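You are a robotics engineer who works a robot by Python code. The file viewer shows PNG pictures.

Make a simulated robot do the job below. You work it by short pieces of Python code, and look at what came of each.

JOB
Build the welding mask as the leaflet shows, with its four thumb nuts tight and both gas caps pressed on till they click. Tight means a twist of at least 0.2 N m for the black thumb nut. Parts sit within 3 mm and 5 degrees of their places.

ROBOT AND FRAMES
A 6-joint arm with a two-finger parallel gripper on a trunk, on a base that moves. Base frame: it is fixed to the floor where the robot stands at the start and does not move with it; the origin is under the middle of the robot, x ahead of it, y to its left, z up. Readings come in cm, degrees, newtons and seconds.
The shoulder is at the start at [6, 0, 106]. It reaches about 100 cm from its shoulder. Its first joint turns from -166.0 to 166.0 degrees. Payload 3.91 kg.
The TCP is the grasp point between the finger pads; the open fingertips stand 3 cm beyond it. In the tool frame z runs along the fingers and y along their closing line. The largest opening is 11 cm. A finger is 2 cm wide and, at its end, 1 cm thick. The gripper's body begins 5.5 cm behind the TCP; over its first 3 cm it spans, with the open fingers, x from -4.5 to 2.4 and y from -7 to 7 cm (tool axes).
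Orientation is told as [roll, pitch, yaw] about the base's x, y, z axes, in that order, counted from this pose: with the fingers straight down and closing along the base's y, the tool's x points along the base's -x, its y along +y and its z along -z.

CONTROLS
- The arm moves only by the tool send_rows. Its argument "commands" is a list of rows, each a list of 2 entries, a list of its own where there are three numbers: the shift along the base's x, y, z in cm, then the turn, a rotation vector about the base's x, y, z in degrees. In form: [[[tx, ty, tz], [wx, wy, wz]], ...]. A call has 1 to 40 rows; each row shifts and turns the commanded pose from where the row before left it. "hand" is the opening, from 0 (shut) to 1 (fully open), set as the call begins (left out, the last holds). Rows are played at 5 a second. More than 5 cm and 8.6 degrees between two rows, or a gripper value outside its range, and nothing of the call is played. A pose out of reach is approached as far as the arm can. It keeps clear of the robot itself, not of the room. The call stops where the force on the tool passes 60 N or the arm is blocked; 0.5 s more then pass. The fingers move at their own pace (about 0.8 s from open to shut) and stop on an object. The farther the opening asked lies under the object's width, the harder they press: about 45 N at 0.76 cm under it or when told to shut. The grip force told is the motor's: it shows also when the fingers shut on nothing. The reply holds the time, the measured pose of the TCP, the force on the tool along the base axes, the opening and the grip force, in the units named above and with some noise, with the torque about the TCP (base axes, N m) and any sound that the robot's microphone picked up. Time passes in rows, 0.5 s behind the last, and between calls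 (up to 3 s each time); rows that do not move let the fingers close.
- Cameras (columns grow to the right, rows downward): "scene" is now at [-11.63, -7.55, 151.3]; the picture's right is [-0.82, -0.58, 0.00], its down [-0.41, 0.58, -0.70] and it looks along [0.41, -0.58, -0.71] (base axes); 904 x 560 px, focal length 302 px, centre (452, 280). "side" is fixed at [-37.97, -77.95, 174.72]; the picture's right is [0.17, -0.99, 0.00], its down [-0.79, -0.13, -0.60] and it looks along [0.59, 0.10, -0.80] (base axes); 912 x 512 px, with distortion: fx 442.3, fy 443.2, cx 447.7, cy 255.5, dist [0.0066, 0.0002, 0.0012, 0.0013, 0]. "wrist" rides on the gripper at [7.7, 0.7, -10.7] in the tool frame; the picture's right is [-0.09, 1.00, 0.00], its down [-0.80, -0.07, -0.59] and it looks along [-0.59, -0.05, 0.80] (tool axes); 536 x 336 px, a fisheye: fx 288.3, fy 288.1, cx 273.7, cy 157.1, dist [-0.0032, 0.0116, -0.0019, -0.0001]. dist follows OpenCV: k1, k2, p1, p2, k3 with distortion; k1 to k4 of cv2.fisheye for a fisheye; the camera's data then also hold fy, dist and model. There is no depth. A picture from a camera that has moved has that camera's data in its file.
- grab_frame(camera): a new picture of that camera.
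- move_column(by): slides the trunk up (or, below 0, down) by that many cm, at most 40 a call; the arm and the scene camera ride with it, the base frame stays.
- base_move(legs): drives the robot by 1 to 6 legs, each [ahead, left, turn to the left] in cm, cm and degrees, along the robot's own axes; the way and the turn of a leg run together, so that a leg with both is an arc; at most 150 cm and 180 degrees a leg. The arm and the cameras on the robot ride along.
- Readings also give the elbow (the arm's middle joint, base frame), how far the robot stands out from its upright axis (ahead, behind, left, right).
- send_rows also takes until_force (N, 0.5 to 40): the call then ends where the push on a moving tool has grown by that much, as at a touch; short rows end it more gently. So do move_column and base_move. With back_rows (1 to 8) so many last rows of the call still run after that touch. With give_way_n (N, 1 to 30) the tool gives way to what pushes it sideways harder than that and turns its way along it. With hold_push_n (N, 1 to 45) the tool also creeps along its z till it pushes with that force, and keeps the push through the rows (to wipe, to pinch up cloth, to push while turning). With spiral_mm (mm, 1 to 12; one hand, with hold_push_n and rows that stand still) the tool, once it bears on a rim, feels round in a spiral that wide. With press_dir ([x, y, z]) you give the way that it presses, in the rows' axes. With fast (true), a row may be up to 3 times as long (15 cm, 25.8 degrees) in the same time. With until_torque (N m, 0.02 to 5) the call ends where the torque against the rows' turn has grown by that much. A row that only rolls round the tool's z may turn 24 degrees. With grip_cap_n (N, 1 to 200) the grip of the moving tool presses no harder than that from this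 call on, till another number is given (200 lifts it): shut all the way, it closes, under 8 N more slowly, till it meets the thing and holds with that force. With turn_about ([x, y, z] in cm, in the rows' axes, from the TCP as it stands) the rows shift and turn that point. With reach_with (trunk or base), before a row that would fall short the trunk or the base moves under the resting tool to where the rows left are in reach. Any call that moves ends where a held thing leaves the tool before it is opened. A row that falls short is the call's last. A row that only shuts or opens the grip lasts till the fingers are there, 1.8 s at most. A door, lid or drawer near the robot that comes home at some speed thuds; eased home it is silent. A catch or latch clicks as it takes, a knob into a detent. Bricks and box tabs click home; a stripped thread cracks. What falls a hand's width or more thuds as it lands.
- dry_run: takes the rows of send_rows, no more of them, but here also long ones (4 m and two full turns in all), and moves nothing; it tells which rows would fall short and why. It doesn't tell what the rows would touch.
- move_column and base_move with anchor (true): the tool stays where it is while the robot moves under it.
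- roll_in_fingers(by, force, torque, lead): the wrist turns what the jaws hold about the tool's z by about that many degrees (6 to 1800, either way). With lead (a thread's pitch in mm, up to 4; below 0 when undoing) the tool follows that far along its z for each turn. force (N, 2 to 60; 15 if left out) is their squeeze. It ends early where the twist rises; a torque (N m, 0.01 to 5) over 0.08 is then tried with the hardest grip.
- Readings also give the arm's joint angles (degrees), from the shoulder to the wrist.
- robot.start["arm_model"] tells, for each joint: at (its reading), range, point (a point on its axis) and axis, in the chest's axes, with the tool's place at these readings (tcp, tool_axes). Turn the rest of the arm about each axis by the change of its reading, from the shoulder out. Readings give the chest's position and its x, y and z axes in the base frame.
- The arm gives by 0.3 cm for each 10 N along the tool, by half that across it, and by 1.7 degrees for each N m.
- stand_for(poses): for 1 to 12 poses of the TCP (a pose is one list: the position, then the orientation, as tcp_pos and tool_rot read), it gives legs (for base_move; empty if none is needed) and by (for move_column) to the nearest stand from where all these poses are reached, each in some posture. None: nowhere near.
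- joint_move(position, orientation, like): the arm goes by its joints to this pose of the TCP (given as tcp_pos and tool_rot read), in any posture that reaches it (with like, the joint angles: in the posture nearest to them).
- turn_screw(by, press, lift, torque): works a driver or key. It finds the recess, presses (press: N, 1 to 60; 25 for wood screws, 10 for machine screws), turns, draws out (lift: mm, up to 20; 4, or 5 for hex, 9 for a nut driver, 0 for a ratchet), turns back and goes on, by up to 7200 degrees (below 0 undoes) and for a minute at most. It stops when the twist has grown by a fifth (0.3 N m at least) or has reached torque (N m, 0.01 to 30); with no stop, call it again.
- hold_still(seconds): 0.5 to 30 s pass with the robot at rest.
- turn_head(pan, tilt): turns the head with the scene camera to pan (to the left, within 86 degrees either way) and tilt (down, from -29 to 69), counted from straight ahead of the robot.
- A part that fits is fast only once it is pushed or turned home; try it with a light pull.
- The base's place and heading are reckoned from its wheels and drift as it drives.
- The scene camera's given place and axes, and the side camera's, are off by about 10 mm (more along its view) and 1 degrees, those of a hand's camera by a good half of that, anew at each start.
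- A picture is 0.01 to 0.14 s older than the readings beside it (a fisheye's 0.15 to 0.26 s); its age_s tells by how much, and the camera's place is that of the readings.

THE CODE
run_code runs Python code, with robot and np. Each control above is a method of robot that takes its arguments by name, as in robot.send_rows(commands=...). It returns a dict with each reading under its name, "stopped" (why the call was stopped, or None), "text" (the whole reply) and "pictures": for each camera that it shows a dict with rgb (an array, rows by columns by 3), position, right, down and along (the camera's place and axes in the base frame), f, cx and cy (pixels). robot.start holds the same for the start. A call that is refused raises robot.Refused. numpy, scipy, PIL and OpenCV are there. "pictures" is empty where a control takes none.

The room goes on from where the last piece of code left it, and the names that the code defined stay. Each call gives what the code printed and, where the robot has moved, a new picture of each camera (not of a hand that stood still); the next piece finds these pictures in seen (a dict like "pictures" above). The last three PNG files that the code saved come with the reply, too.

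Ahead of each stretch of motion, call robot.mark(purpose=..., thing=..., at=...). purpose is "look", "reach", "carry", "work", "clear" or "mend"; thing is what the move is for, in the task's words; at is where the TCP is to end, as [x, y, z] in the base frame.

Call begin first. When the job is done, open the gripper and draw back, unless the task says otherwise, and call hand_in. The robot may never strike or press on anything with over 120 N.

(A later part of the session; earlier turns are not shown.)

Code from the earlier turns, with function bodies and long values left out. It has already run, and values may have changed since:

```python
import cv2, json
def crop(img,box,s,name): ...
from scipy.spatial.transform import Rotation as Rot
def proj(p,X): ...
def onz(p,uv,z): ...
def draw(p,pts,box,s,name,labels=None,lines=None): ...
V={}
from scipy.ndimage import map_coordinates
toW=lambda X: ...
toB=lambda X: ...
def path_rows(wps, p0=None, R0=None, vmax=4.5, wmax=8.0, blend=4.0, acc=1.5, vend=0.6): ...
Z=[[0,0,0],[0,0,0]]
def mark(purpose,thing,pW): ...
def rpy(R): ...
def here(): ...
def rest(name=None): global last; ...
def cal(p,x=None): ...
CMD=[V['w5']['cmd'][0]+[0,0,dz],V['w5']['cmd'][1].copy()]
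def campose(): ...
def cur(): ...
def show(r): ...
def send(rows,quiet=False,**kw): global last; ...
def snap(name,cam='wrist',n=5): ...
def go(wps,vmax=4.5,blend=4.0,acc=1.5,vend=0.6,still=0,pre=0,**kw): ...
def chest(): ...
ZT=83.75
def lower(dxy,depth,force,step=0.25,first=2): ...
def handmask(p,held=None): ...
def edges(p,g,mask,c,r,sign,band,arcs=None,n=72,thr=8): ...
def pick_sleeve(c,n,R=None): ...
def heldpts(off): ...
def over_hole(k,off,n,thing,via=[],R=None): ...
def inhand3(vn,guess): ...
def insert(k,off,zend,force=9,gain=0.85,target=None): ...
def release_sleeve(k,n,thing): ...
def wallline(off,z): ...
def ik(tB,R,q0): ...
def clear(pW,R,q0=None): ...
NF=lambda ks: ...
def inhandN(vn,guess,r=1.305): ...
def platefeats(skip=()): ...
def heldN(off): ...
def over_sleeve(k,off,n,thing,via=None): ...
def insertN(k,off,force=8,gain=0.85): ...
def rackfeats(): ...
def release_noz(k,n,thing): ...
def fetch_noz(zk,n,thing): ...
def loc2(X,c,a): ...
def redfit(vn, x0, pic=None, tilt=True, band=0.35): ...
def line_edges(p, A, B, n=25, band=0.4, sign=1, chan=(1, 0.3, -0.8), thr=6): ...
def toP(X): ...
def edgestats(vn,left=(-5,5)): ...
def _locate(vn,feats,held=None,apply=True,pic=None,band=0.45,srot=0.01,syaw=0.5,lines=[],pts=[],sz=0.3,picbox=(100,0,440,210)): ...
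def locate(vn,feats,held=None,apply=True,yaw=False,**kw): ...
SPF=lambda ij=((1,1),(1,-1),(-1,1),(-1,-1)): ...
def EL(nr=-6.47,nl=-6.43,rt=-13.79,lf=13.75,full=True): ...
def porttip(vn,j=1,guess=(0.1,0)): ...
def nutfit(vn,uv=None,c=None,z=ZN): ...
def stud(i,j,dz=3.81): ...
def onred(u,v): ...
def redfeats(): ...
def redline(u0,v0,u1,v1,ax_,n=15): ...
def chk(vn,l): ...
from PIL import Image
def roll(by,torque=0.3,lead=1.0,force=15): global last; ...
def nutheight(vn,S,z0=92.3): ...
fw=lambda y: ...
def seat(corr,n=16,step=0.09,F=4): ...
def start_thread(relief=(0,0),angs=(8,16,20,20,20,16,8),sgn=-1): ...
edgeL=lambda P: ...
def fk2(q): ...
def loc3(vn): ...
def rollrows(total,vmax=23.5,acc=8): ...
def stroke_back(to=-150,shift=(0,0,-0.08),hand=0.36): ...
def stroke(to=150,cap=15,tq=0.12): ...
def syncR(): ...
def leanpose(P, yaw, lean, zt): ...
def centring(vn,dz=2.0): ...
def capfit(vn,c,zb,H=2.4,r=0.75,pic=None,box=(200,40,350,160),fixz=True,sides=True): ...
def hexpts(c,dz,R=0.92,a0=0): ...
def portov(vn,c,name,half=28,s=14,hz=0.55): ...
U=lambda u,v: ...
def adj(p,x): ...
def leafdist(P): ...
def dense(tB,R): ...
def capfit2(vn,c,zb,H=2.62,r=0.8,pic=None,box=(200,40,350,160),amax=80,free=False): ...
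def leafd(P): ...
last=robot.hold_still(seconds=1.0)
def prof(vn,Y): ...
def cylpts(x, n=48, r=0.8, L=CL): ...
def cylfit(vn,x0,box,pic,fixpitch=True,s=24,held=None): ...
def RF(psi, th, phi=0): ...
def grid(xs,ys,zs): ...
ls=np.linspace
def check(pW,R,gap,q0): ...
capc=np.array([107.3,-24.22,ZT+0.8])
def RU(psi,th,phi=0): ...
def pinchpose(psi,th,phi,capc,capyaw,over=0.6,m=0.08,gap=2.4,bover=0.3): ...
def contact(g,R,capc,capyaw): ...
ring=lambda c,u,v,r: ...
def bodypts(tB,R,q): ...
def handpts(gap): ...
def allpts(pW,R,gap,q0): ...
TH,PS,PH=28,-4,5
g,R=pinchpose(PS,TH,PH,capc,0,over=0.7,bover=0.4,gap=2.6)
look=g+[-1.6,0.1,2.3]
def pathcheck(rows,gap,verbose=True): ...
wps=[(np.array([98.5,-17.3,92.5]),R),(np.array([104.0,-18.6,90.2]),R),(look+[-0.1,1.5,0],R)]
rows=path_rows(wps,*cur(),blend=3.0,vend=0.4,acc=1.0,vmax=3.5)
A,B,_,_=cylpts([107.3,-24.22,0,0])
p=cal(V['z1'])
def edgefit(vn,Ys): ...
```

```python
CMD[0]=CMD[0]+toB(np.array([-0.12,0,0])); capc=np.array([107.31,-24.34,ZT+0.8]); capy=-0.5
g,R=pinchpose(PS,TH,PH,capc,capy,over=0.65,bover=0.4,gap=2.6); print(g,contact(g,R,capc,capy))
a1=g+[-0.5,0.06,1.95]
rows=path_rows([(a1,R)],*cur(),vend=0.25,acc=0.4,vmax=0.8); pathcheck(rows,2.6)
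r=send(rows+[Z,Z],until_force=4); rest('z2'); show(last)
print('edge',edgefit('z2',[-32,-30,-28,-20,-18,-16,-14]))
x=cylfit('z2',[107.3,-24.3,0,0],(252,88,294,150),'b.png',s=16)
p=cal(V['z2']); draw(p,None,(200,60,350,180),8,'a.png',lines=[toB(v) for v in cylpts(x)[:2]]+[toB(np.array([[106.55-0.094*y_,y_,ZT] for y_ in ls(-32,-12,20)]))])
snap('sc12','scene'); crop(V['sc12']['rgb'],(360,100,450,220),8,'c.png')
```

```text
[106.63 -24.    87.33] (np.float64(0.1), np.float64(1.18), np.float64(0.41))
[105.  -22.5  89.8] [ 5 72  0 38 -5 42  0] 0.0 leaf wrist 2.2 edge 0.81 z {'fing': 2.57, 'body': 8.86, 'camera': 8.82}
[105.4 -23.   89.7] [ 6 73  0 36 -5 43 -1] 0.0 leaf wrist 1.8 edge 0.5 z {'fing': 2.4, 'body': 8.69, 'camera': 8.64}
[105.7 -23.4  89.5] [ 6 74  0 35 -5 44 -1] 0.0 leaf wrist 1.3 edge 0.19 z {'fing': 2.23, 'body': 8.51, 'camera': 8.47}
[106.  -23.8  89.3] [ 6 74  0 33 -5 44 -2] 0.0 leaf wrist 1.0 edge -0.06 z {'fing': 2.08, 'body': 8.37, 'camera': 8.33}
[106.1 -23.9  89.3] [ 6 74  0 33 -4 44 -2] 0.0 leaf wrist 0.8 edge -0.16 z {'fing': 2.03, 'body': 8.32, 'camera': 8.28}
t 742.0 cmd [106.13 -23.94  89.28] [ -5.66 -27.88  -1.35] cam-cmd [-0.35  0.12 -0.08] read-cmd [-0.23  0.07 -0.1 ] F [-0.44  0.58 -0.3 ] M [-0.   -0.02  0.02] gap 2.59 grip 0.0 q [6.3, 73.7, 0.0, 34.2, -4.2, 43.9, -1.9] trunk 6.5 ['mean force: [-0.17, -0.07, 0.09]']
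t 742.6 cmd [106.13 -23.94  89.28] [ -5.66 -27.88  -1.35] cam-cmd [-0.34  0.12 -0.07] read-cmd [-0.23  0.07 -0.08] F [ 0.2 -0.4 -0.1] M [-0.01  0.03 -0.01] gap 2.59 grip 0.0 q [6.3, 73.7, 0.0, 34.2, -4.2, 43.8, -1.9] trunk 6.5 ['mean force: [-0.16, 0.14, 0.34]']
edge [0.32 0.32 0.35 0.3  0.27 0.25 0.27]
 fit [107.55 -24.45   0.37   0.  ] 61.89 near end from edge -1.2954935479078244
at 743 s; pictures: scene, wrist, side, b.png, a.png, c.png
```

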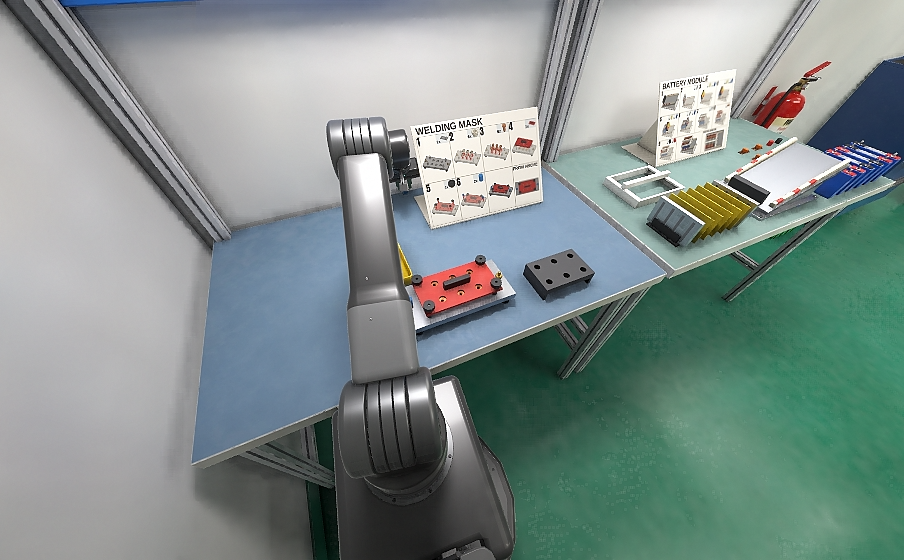

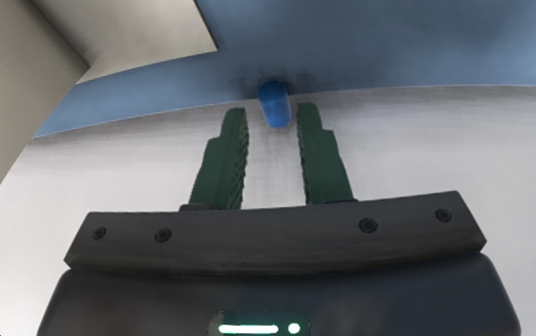

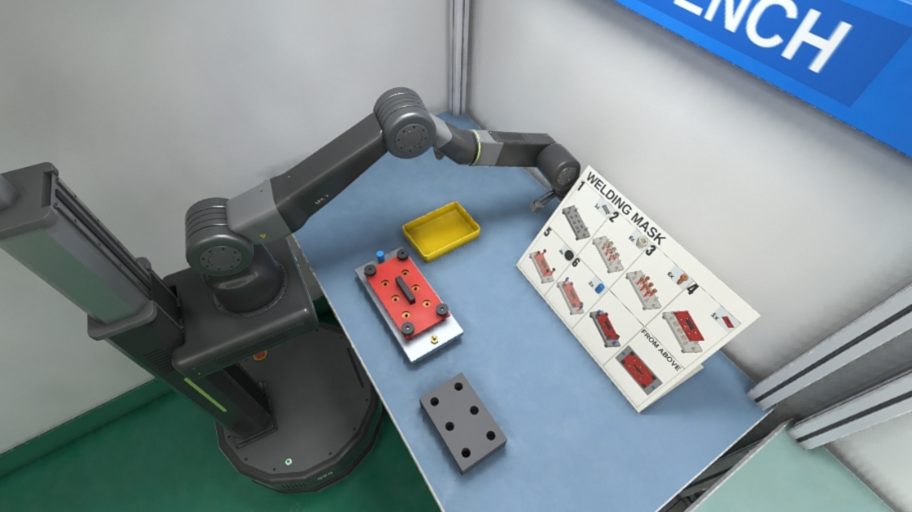

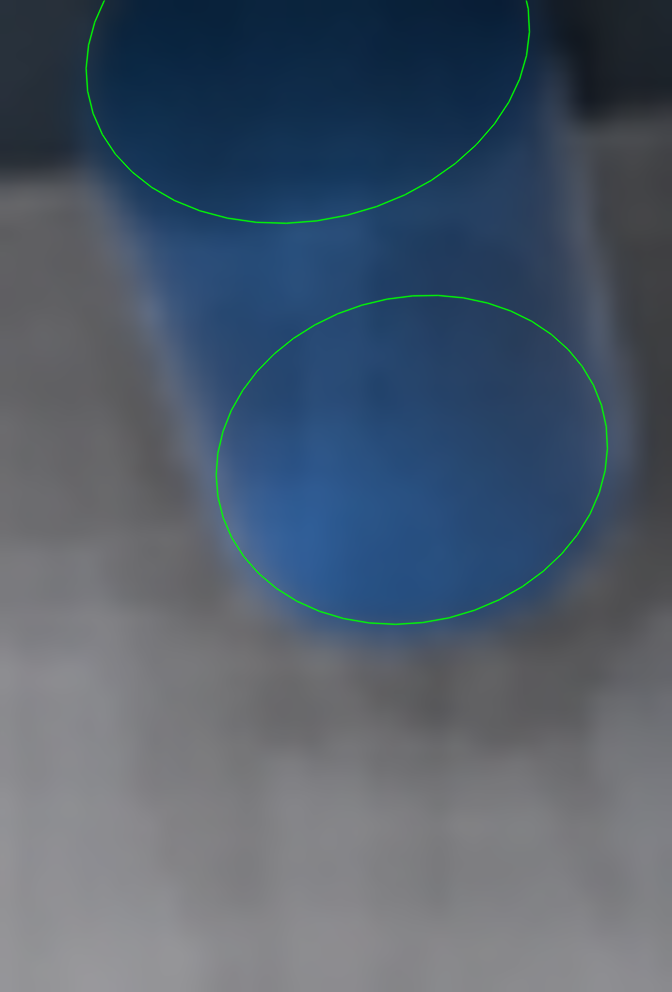

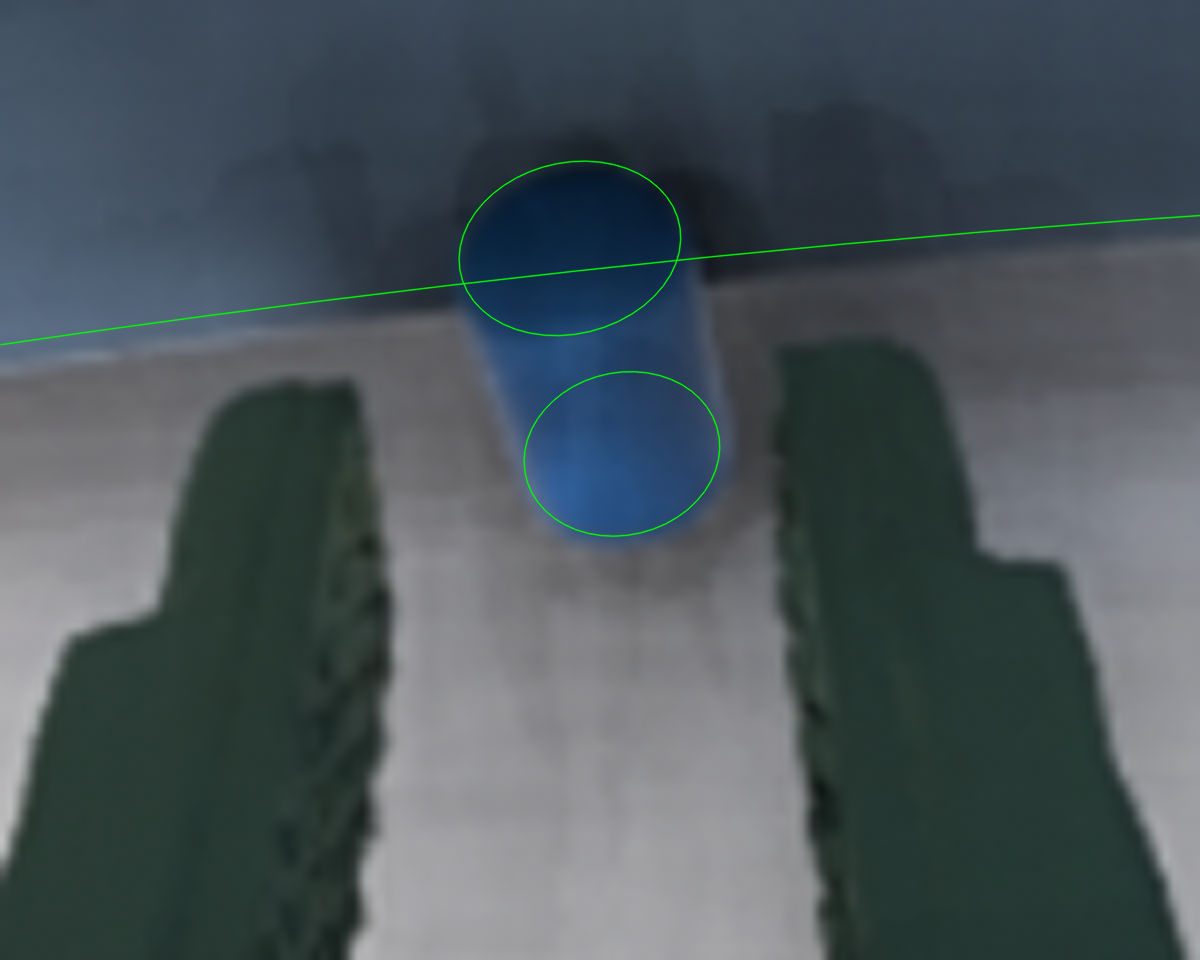

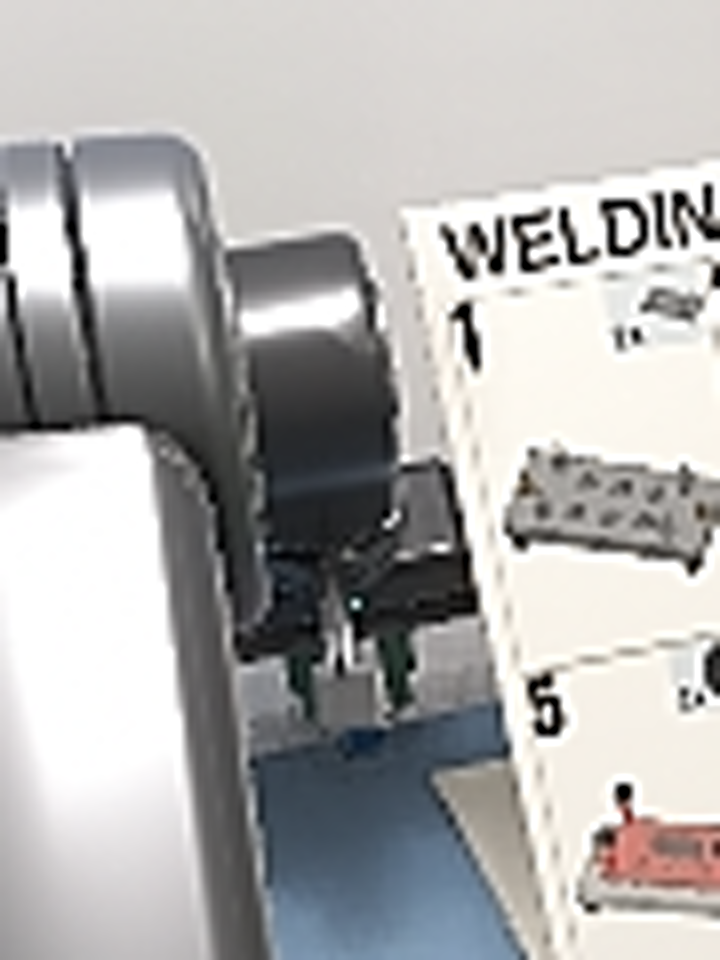

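```python
import inspect
print(CMD, cur(), here())
print(last['text'])
```

```text
[array([ 43.71, -99.63,  89.28]), array([[-0.51,  0.84,  0.19],
       [ 0.72,  0.53, -0.44],
       [-0.47, -0.09, -0.88]])] (array([ 43.71, -99.63,  89.28]), array([[-0.51,  0.84,  0.19],
       [ 0.72,  0.53, -0.44],
       [-0.47, -0.09, -0.88]])) [106.13 -23.94  89.28]
time: 742.6
tcp_pos: [43.63, -99.41, 89.2]
tool_rot: [-5.5, -27.8, -55.0]
ft_force: [-0.2, -0.4, -0.1]
mean force: [-0.16, 0.14, 0.34]
moment: [0.02, 0.03, -0.01]
finger_gap: 2.59
grip_force: 0.0
joint angles: [6.3, 73.7, 0.0, 34.2, -4.2, 43.8, -1.9]
elbow: [29.17, -58.45, 122.67]
trunk travel left (down, up): [-47.5, 6.5]
robot x, y, heading: [5.91, -18.97, -54.3]
stands out: [89.7, 28.0, 28.0, 28.0]
chest position: [6.12, -19.28, 105.89]
chest axes: [[0.5855, -0.8107, -0.0023], [0.8107, 0.5855, 0.0004], [0.001, -0.0021, 1.0]]
head pan, tilt: [-18.1, 50.0]
at 743 s; pictures: none, as the robot has not moved
```

```python
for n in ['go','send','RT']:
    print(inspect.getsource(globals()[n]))
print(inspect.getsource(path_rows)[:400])
print(g, capc, capy)
q=snap('y0')
Image.fromarray(cv2.resize(V['y0']['rgb'],None,fx=2,fy=2,interpolation=cv2.INTER_CUBIC)).save('a.png')
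s=snap('ys','scene'); Image.fromarray(V['ys']['rgb']).save('b.png')
s=snap('yd','side'); Image.fromarray(V['yd']['rgb']).save('c.png')
```

```text
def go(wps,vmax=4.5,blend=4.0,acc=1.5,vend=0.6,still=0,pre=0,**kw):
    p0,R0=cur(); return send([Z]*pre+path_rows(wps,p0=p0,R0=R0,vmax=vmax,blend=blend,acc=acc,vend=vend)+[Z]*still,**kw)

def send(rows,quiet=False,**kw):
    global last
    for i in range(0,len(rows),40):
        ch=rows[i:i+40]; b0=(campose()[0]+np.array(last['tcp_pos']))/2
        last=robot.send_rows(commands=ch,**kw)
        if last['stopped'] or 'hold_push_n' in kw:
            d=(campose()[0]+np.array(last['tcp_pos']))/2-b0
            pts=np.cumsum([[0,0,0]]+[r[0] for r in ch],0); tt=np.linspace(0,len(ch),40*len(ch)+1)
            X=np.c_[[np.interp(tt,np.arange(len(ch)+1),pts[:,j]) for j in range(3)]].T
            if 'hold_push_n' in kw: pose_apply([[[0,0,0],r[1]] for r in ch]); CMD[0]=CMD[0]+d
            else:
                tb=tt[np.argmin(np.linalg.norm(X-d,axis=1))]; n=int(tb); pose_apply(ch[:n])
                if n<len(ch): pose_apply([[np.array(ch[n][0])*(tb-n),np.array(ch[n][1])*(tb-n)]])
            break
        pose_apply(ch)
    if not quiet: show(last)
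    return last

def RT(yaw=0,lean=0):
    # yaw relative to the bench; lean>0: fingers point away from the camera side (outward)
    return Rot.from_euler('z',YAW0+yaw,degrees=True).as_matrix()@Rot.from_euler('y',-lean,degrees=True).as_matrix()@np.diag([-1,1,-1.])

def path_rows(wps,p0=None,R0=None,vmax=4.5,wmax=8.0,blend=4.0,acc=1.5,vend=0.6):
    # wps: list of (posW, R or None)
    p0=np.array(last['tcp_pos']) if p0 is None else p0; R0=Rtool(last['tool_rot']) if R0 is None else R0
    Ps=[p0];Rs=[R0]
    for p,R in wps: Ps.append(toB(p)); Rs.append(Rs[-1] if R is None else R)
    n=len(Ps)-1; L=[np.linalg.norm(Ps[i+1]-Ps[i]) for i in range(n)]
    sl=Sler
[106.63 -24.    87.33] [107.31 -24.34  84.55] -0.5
at 743 s; pictures: a.png, b.png, c.png
```

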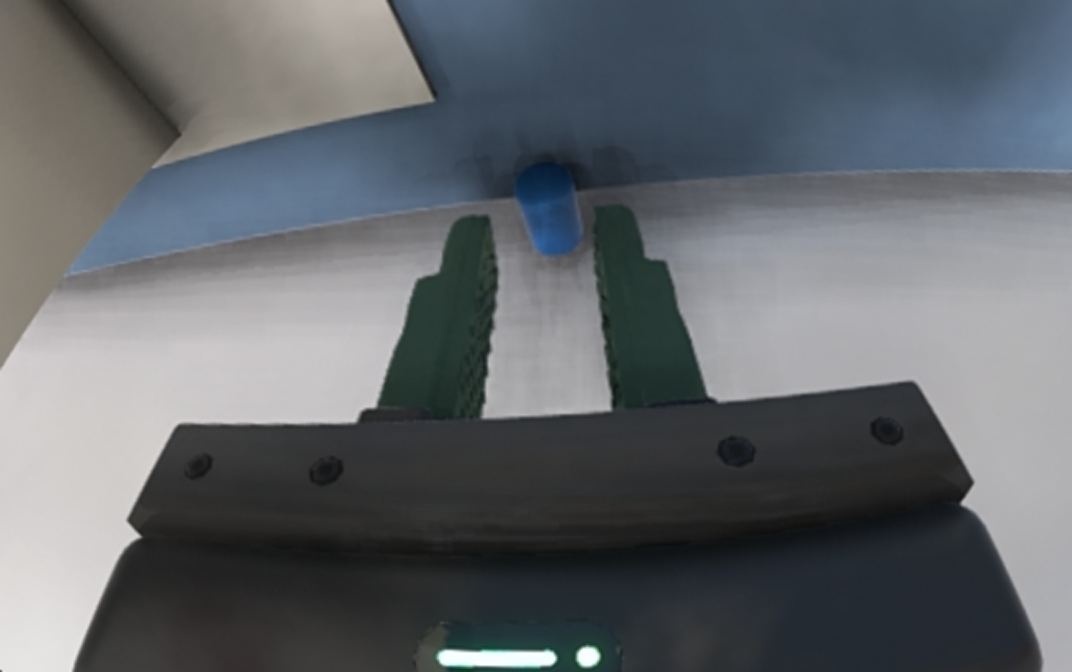

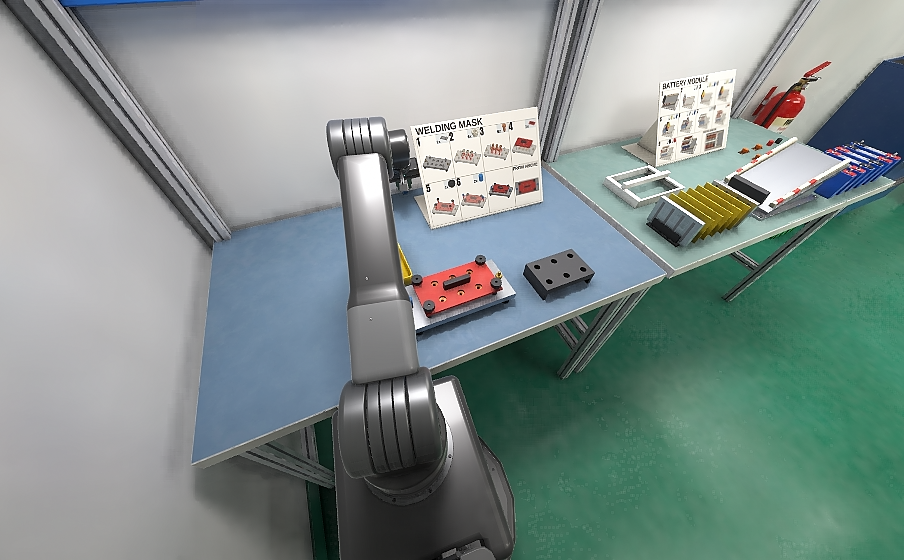

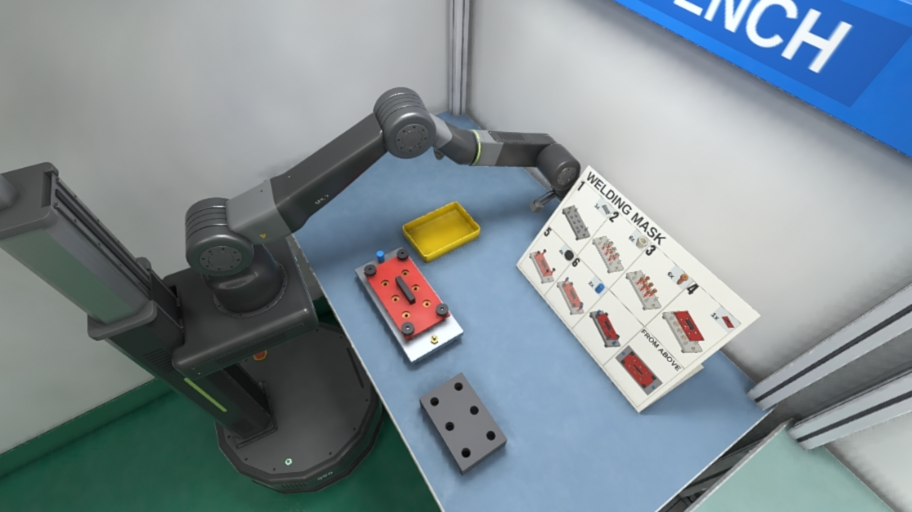

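```python
tg=g+[0.2,-0.11,0.3]
mark('mend','gas cap 2',tg)
go([(tg,R)],vmax=0.45,acc=0.3,vend=0.2,still=2,until_force=3)
rest('y1'); print(here(), toW(np.array(last['tcp_pos'])), toW(campose()[0]))
print(last['text'])
print(edgefit('y1',[-29,-28,-27,-21,-20,-19]))
crop(V['y1']['rgb'],(200,50,350,170),7,'a.png')
```

```text
t 744.1 cmd [106.83 -24.11  87.63] [ -5.66 -27.88  -1.35] cam-cmd [ 0.01 -0.   -0.03] read-cmd [ 0.05 -0.12  0.06] F [0.38 0.34 0.7 ] M [-0.03 -0.03 -0.01] gap 2.59 grip 0.0 q [6.4, 76.5, 0.0, 30.9, -4.0, 44.4, -2.2] trunk 6.5 ['mean force: [0.4, -0.27, 0.01]']
[106.83 -24.11  87.63] [106.87 -24.23  87.68] [106.82 -24.1   87.59]
time: 744.6
tcp_pos: [43.92, -100.4, 87.68]
tool_rot: [-5.5, -27.8, -55.0]
ft_force: [-0.3, 0.1, -0.3]
mean force: [0.36, -0.11, -0.29]
moment: [-0.04, -0.01, 0.02]
finger_gap: 2.59
grip_force: 0.0
joint angles: [6.4, 76.5, 0.0, 30.9, -4.0, 44.4, -2.1]
elbow: [29.17, -59.39, 121.06]
trunk travel left (down, up): [-47.5, 6.5]
robot x, y, heading: [5.91, -18.97, -54.3]
stands out: [90.6, 28.0, 28.0, 28.0]
chest position: [6.13, -19.28, 105.89]
chest axes: [[0.5855, -0.8107, -0.0023], [0.8107, 0.5855, 0.0004], [0.001, -0.0021, 1.0]]
head pan, tilt: [-18.1, 50.0]
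[ 0.18  0.15 -0.45  0.12  0.07  0.05]
at 745 s; pictures: scene, wrist, side, a.png
```

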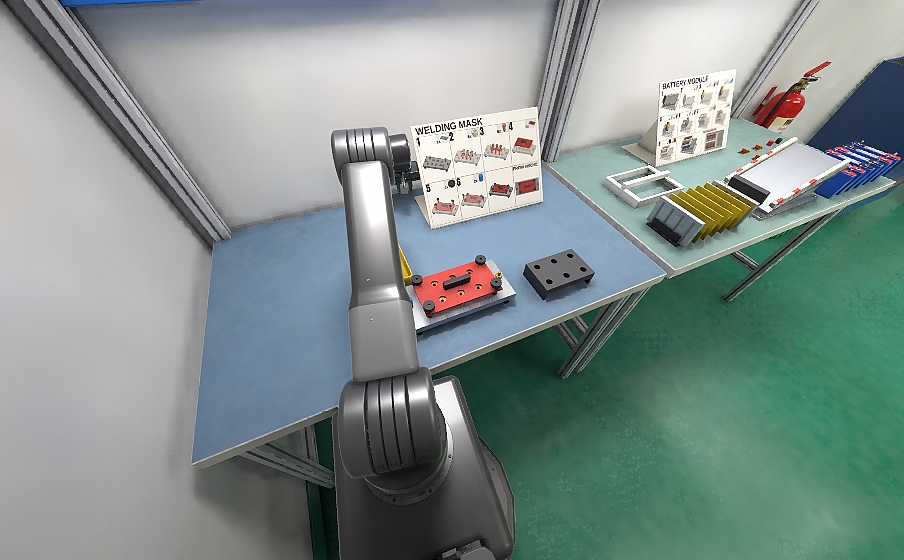

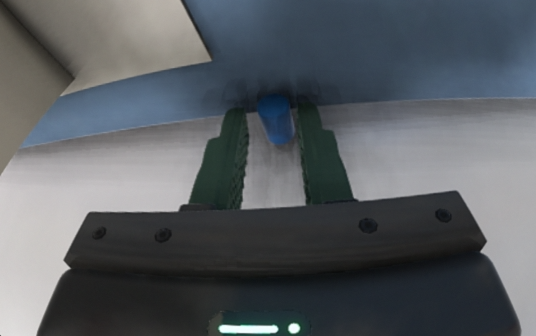

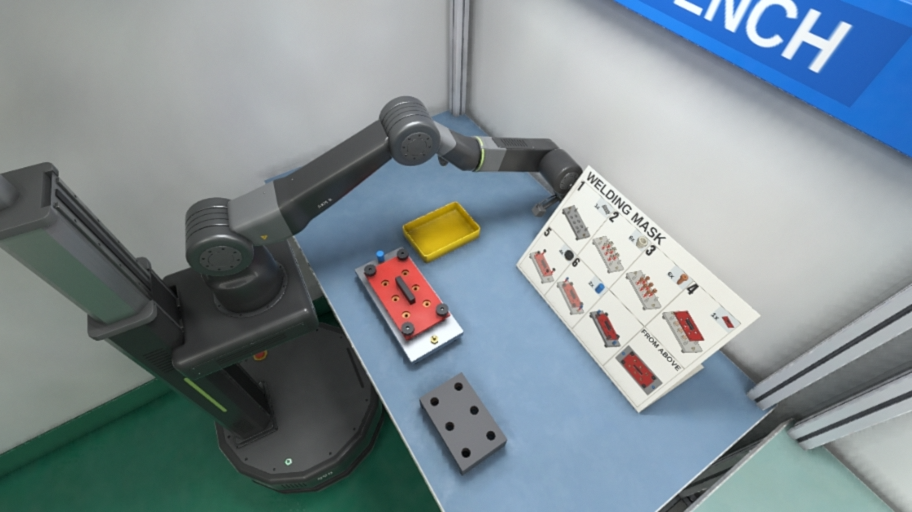

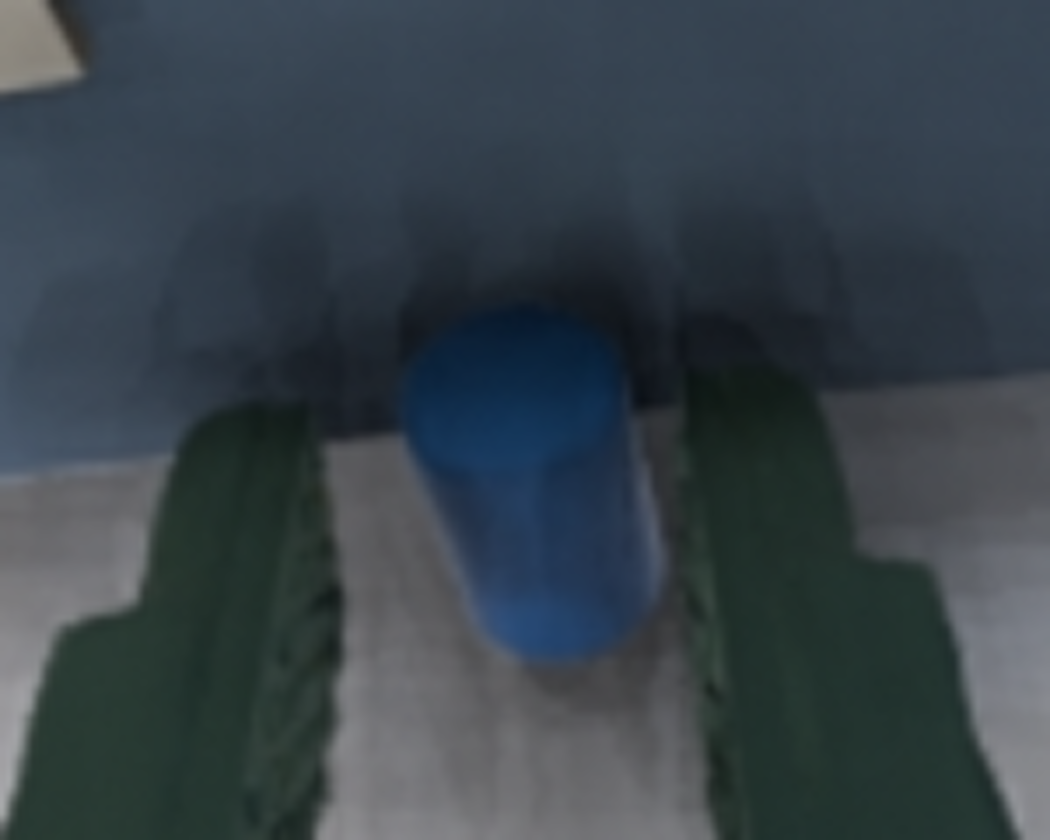

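```python
x=cylfit('y1',[107.45,-24.4,0,0],(250,85,302,152),'a.png',s=12)
print(edgefit('y1',[-30,-29,-28,-21,-20,-19,-18]))
cc=np.array([x[0],x[1],ZT+0.8])
print(contact(here(),R,cc,x[2]), contact(here()-[0,0,0.3],R,cc,x[2]))
yW=toW(R[:,1]); print('lateral',[(cc+s*fw(x[2])-here())@yW for s in (0.2,0.8,1.4)])
print(check(here(),R,2.6,last['joint angles']))
```

```text
fit [107.42 -24.31  -0.06   0.  ] 162.21 near end from edge -1.4180167250025733
[0.18 0.18 0.15 0.12 0.07 0.05 0.07]
(np.float64(0.1), np.float64(0.74), np.float64(0.2)) (np.float64(0.1), np.float64(1.32), np.float64(0.42))
lateral [np.float64(0.12613650632747084), np.float64(0.1671677772021835), np.float64(0.20819904807689363)]
{'q': array([ 6.32, 76.98,  0.  , 30.22, -4.37, 44.61, -1.79]), 'e': np.float64(0.0), 'leaf': {'fing': 12.2, 'body': 5.7, 'flange': 1.5, 'camera': 3.4, 'wrist': 0.8, 'forearm': 9.7}, 'edge': {'fing': -0.84, 'body': -0.23, 'camera': 9.1}, 'z': {'fing': 0.38, 'body': 6.67, 'camera': 6.63}}
at 745 s; pictures: a.png
```

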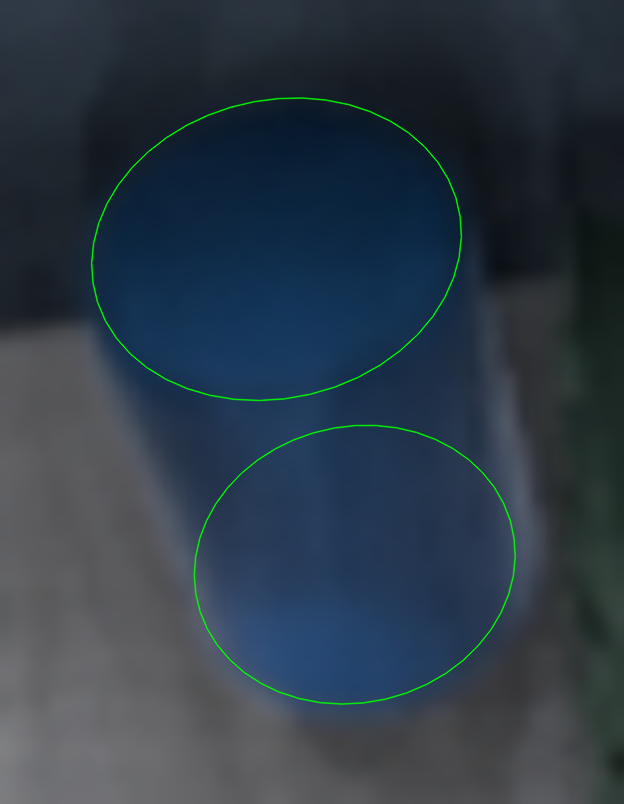

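```python
p0=here()
mark('mend','gas cap 2',p0+[0,0.13,-0.35])
rows=[[toB(np.array([0,0.065,-0.05])).tolist(),[0,0,0]]]*2+[[[0,0,-0.06],[0,0,0]]]*7
send(rows,until_force=2)
print(last['text'])
rest('y2'); print(here(), toW(np.array(last['tcp_pos'])), toW(campose()[0]), last['mean force'] if 'mean force' in last else None)
print(edgefit('y2',[-30,-29,-28,-21,-20,-19,-18]))
crop(V['y2']['rgb'],(200,50,350,170),7,'a.png')
```

```text
t 746.7 cmd [106.83 -23.98  87.24] [ -5.66 -27.88  -1.35] cam-cmd [-0.14 -0.04 -0.  ] read-cmd [-0.09 -0.08  0.01] F [0.56 0.08 1.3 ] M [ 0.04 -0.   -0.02] gap 2.59 grip 0.2 q [6.3, 76.6, 0.0, 31.2, -4.1, 44.0, -2.0] trunk 6.5 ["stopped in row 8: the force on the tool changed by as much as was asked; the commanded pose now lies on the row's line, as far along as the tool got"]
time: 746.7
tcp_pos: [43.98, -100.19, 87.25]
tool_rot: [-5.5, -27.8, -55.0]
ft_force: [0.4, -0.4, 1.3]
moment: [0.02, -0.03, -0.02]
finger_gap: 2.59
grip_force: 0.2
joint angles: [6.3, 76.6, 0.0, 31.2, -4.1, 44.0, -2.0]
elbow: [29.15, -59.07, 120.61]
joints allow a turn about the tool's z of: [170.0, -170.0]
trunk travel left (down, up): [-47.5, 6.5]
robot x, y, heading: [5.91, -18.97, -54.3]
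stands out: [90.5, 28.0, 28.0, 28.0]
chest position: [6.12, -19.28, 105.89]
chest axes: [[0.5855, -0.8106, -0.0023], [0.8106, 0.5855, 0.0004], [0.001, -0.0021, 1.0]]
head pan, tilt: [-18.1, 50.0]
stopped in row 8: the force on the tool changed by as much as was asked; the commanded pose now lies on the row's line, as far along as the tool got
[106.83 -23.98  87.24] [106.74 -24.06  87.25] [106.69 -24.02  87.23] [0.05, -0.03, 0.74]
[0.12 0.12 0.12 0.03 0.03 0.03 0.03]
at 747 s; pictures: scene, wrist, side, a.png
```

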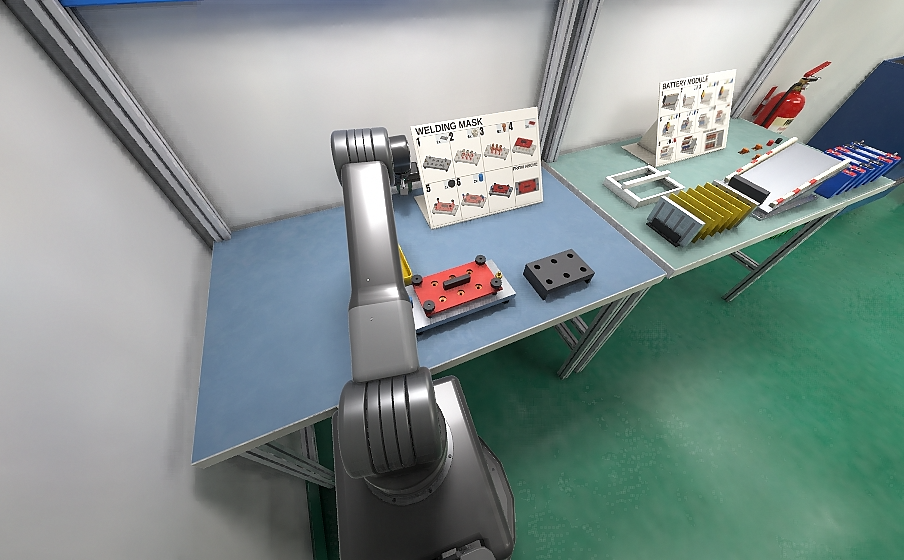

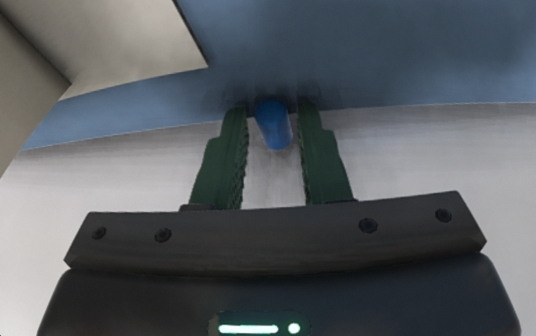

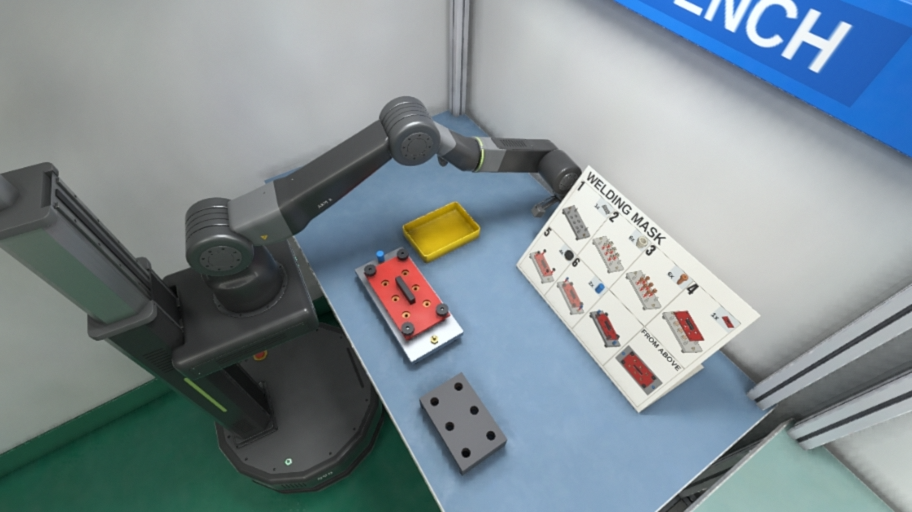

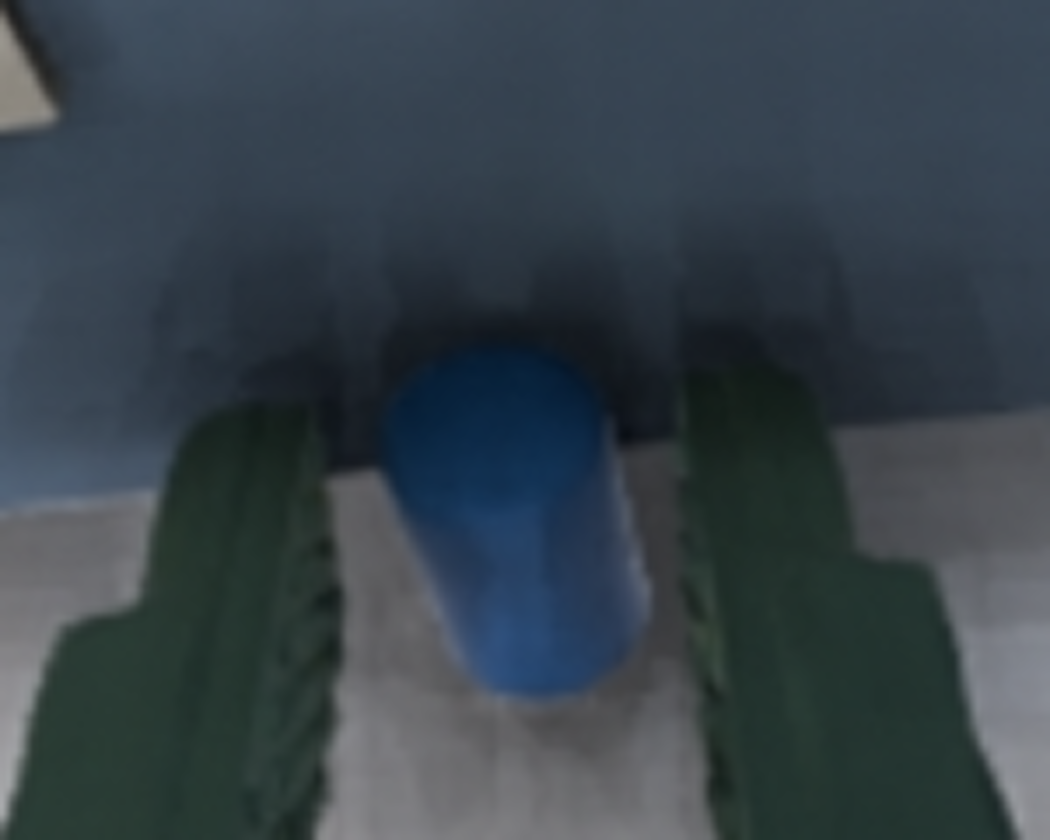

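```python
CMD[0]=(campose()[0]+np.array(last['tcp_pos']))/2; print(here())
mark('mend','gas cap 2',here())
send([[[0,0,0.03],[0,0,0]]]+[Z]*7,hand=0,grip_cap_n=7)
rest('y3'); print(last['text'])
crop(V['y3']['rgb'],(200,50,350,170),7,'a.png')
```

```text
[106.72 -24.04  87.24]
t 749.7 cmd [106.72 -24.04  87.27] [ -5.66 -27.88  -1.35] cam-cmd [-0.02  0.15  0.04] read-cmd [ 0.01 -0.01  0.03] F [ 0.58 -0.56  0.5 ] M [ 0.    0.   -0.03] gap 1.6 grip 9.8 q [6.4, 76.6, 0.0, 31.0, -4.0, 44.4, -2.1] trunk 6.5 ['mean force: [-0.02, 0.1, 0.08]']
time: 750.2
tcp_pos: [43.98, -100.17, 87.3]
tool_rot: [-5.5, -27.6, -55.0]
ft_force: [0.2, 0.1, 0.3]
mean force: [-0.44, 0.33, 0.18]
moment: [0.02, 0.03, 0.01]
finger_gap: 1.6
grip_force: 9.4
joint angles: [6.4, 76.6, 0.0, 31.0, -4.0, 44.4, -2.1]
elbow: [29.15, -59.07, 120.61]
trunk travel left (down, up): [-47.5, 6.5]
robot x, y, heading: [5.91, -18.97, -54.3]
stands out: [90.4, 28.0, 28.0, 28.0]
chest position: [6.13, -19.28, 105.89]
chest axes: [[0.5855, -0.8107, -0.0023], [0.8107, 0.5855, 0.0004], [0.001, -0.0021, 1.0]]
head pan, tilt: [-18.1, 50.0]
at 750 s; pictures: scene, wrist, side, a.png
```

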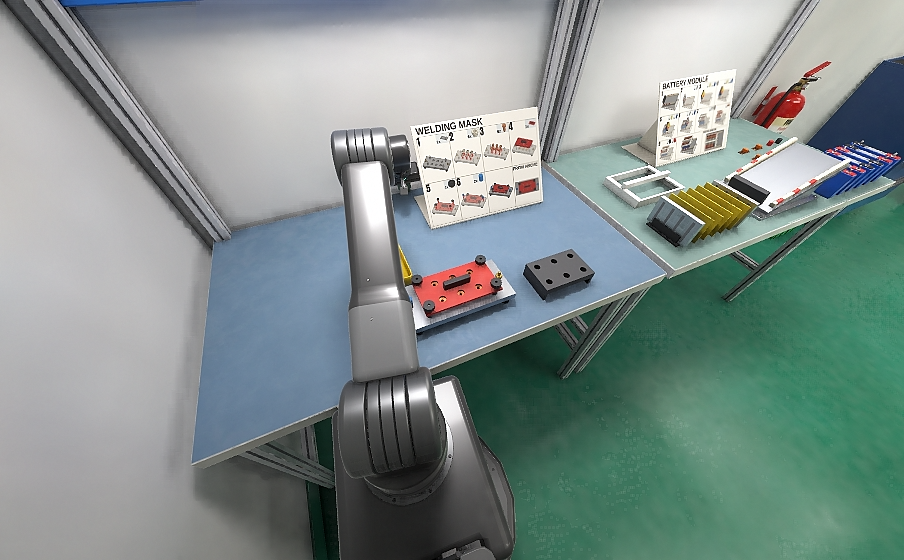

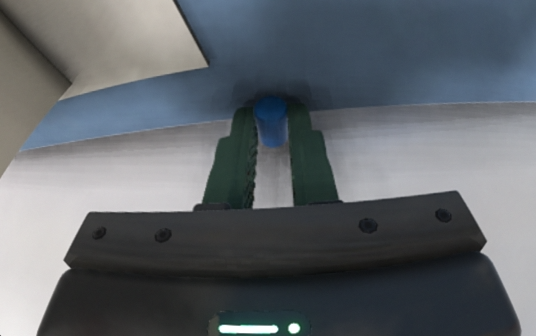

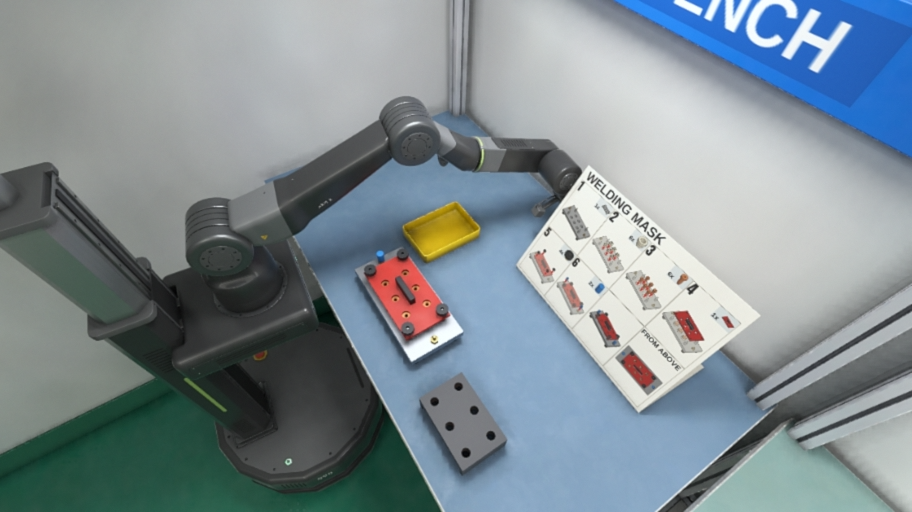

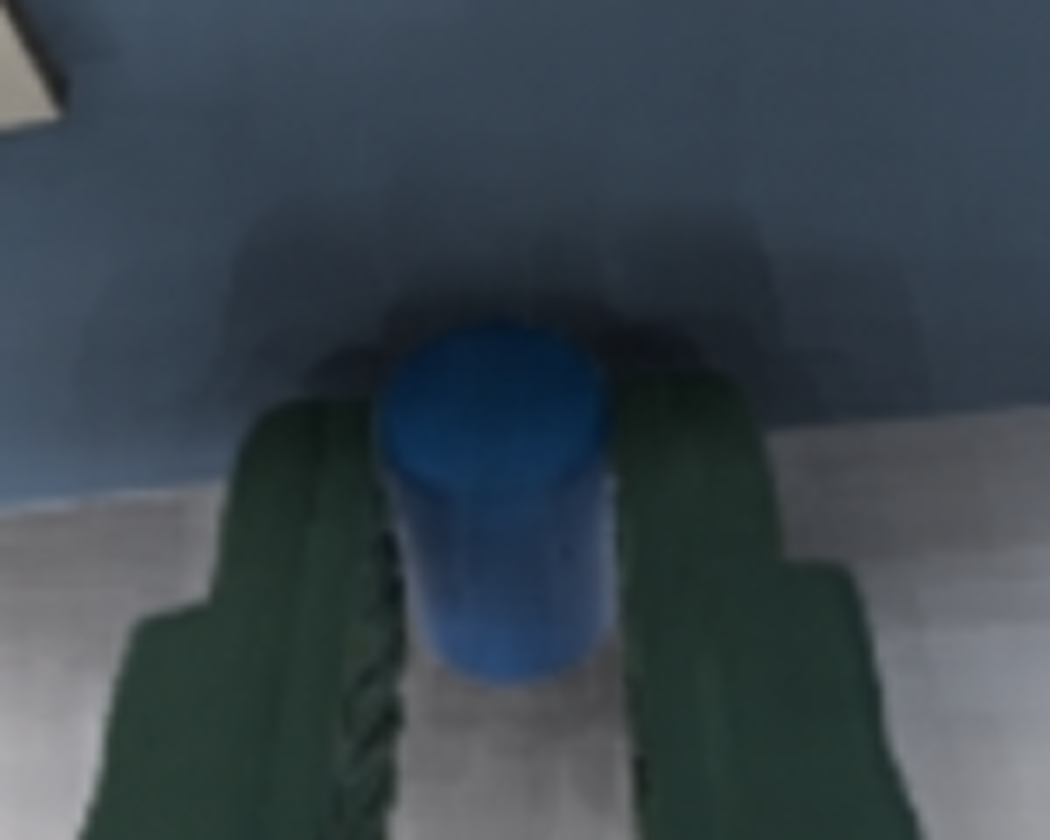

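```python
p0=here()
wps=[(p0+[-2.3,0.5,0.2],None),(p0+[-3.6,7.5,0.3],None),(p0+[-7,12.5,0.4],None)]
rows=path_rows(wps,*cur(),vmax=0.9,blend=1.5,acc=0.25,vend=0.3)
print(len(rows)); _=pathcheck(rows,1.6)
```

```text
20
[106.5 -24.   87.3] [ 6 77  0 32 -4 44 -2] 0.0 leaf wrist 1.0 edge -0.42 z {'fing': 0.09, 'body': 6.33, 'camera': 6.29}
[106.  -23.9  87.3] [ 6 76  0 33 -5 43 -1] 0.0 leaf wrist 1.1 edge 0.04 z {'fing': 0.13, 'body': 6.37, 'camera': 6.33}
[105.3 -23.7  87.4] [ 6 75  0 36 -5 41 -1] 0.0 leaf wrist 1.2 edge 0.73 z {'fing': 0.19, 'body': 6.43, 'camera': 6.39}
[104.6 -23.2  87.5] [ 6 73  0 39 -5 40 -1] 0.0 leaf wrist 1.6 edge 1.4 z {'fing': 0.25, 'body': 6.49, 'camera': 6.45}
[104.2 -22.5  87.5] [ 5 73  0 41 -6 39  0] 0.0 leaf wrist 2.3 edge 1.7 z {'fing': 0.28, 'body': 6.52, 'camera': 6.48}
[104.1 -21.6  87.5] [ 5 72  0 42 -6 38  2] 0.0 leaf wrist 3.1 edge 1.78 z {'fing': 0.29, 'body': 6.54, 'camera': 6.49}
[103.9 -20.8  87.5] [ 4 72  0 43 -7 38  3] 0.0 leaf body 3.5 edge 1.86 z {'fing': 0.3, 'body': 6.55, 'camera': 6.51}
[103.7 -19.9  87.5] [ 3 71  0 44 -8 37  4] 0.0 leaf body 3.6 edge 1.94 z {'fing': 0.32, 'body': 6.56, 'camera': 6.52}
[103.6 -19.   87.5] [ 3 71  0 45 -8 37  5] 0.0 leaf body 3.9 edge 2.02 z {'fing': 0.33, 'body': 6.57, 'camera': 6.53}
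[103.4 -18.2  87.5] [ 2 71  0 46 -9 36  6] 0.0 leaf body 4.3 edge 2.1 z {'fing': 0.34, 'body': 6.58, 'camera': 6.54}
[103.2 -17.3  87.6] [ 1 70  0 47 -9 36  7] 0.0 leaf body 4.9 edge 2.21 z {'fing': 0.35, 'body': 6.6, 'camera': 6.56}
[102.9 -16.5  87.6] [  1  70   0  48 -10  35   9] 0.0 leaf body 5.4 edge 2.42 z {'fing': 0.37, 'body': 6.61, 'camera': 6.57}
[102.6 -15.7  87.6] [  0  69   0  49 -11  34  10] 0.0 leaf body 6.0 edge 2.73 z {'fing': 0.38, 'body': 6.62, 'camera': 6.58}
[102.1 -15.   87.6] [ -1  68   0  51 -12  33  11] 0.0 leaf body 6.6 edge 3.14 z {'fing': 0.4, 'body': 6.64, 'camera': 6.6}
[101.6 -14.3  87.6] [ -1  68   0  52 -12  33  12] 0.0 leaf body 7.2 edge 3.56 z {'fing': 0.41, 'body': 6.65, 'camera': 6.61}
[101.1 -13.6  87.6] [ -2  67   0  54 -13  32  14] 0.0 leaf body 7.8 edge 3.98 z {'fing': 0.42, 'body': 6.67, 'camera': 6.63}
[100.6 -12.9  87.6] [ -3  67   0  56 -14  31  15] 0.0 leaf body 8.5 edge 4.4 z {'fing': 0.44, 'body': 6.68, 'camera': 6.64}
[100.2 -12.2  87.7] [ -3  66   0  57 -15  30  16] 0.0 leaf body 9.1 edge 4.78 z {'fing': 0.45, 'body': 6.69, 'camera': 6.65}
[ 99.9 -11.8  87.7] [ -3  66   0  58 -15  30  17] 0.0 leaf body 9.5 edge 5.04 z {'fing': 0.46, 'body': 6.7, 'camera': 6.66}
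[ 99.7 -11.5  87.7] [ -4  66   0  58 -16  30  18] 0.0 leaf body 9.7 edge 5.18 z {'fing': 0.46, 'body': 6.71, 'camera': 6.67}
at 750 s; pictures: none, as the robot has not moved
```

```python
mark('mend','gas cap 2',wps[-1][0])
send(rows+[Z]*2,until_force=5)
rest('y4'); print(last['text'])
crop(V['y4']['rgb'],(200,50,350,170),7,'a.png')
```

```text
t 757.1 cmd [ 99.72 -11.54  87.67] [ -5.66 -27.88  -1.35] cam-cmd [0.09 0.27 0.05] read-cmd [ 0.15  0.24 -0.23] F [0.3 0.4 0.3] M [-0.04  0.02  0.  ] gap 1.61 grip 7.0 q [-3.8, 65.2, 0.0, 58.9, -16.1, 29.3, 18.5] trunk 6.5 ['mean force: [0.47, -0.28, -0.52]']
time: 757.7
tcp_pos: [50.16, -87.09, 87.45]
tool_rot: [-5.5, -28.0, -55.2]
ft_force: [0.1, 0.3, 0.2]
mean force: [-0.05, 0.16, -0.19]
moment: [0.05, 0.02, 0.0]
finger_gap: 1.61
grip_force: 7.1
joint angles: [-3.8, 65.2, 0.0, 58.9, -16.1, 29.3, 18.5]
elbow: [33.22, -52.31, 128.6]
trunk travel left (down, up): [-47.5, 6.5]
robot x, y, heading: [5.91, -18.97, -54.3]
stands out: [83.3, 28.0, 28.0, 28.0]
chest position: [6.15, -19.23, 105.89]
chest axes: [[0.5855, -0.8107, -0.002], [0.8107, 0.5855, -0.0001], [0.0012, -0.0016, 1.0]]
head pan, tilt: [-18.1, 50.0]
at 758 s; pictures: scene, wrist, side, a.png
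```

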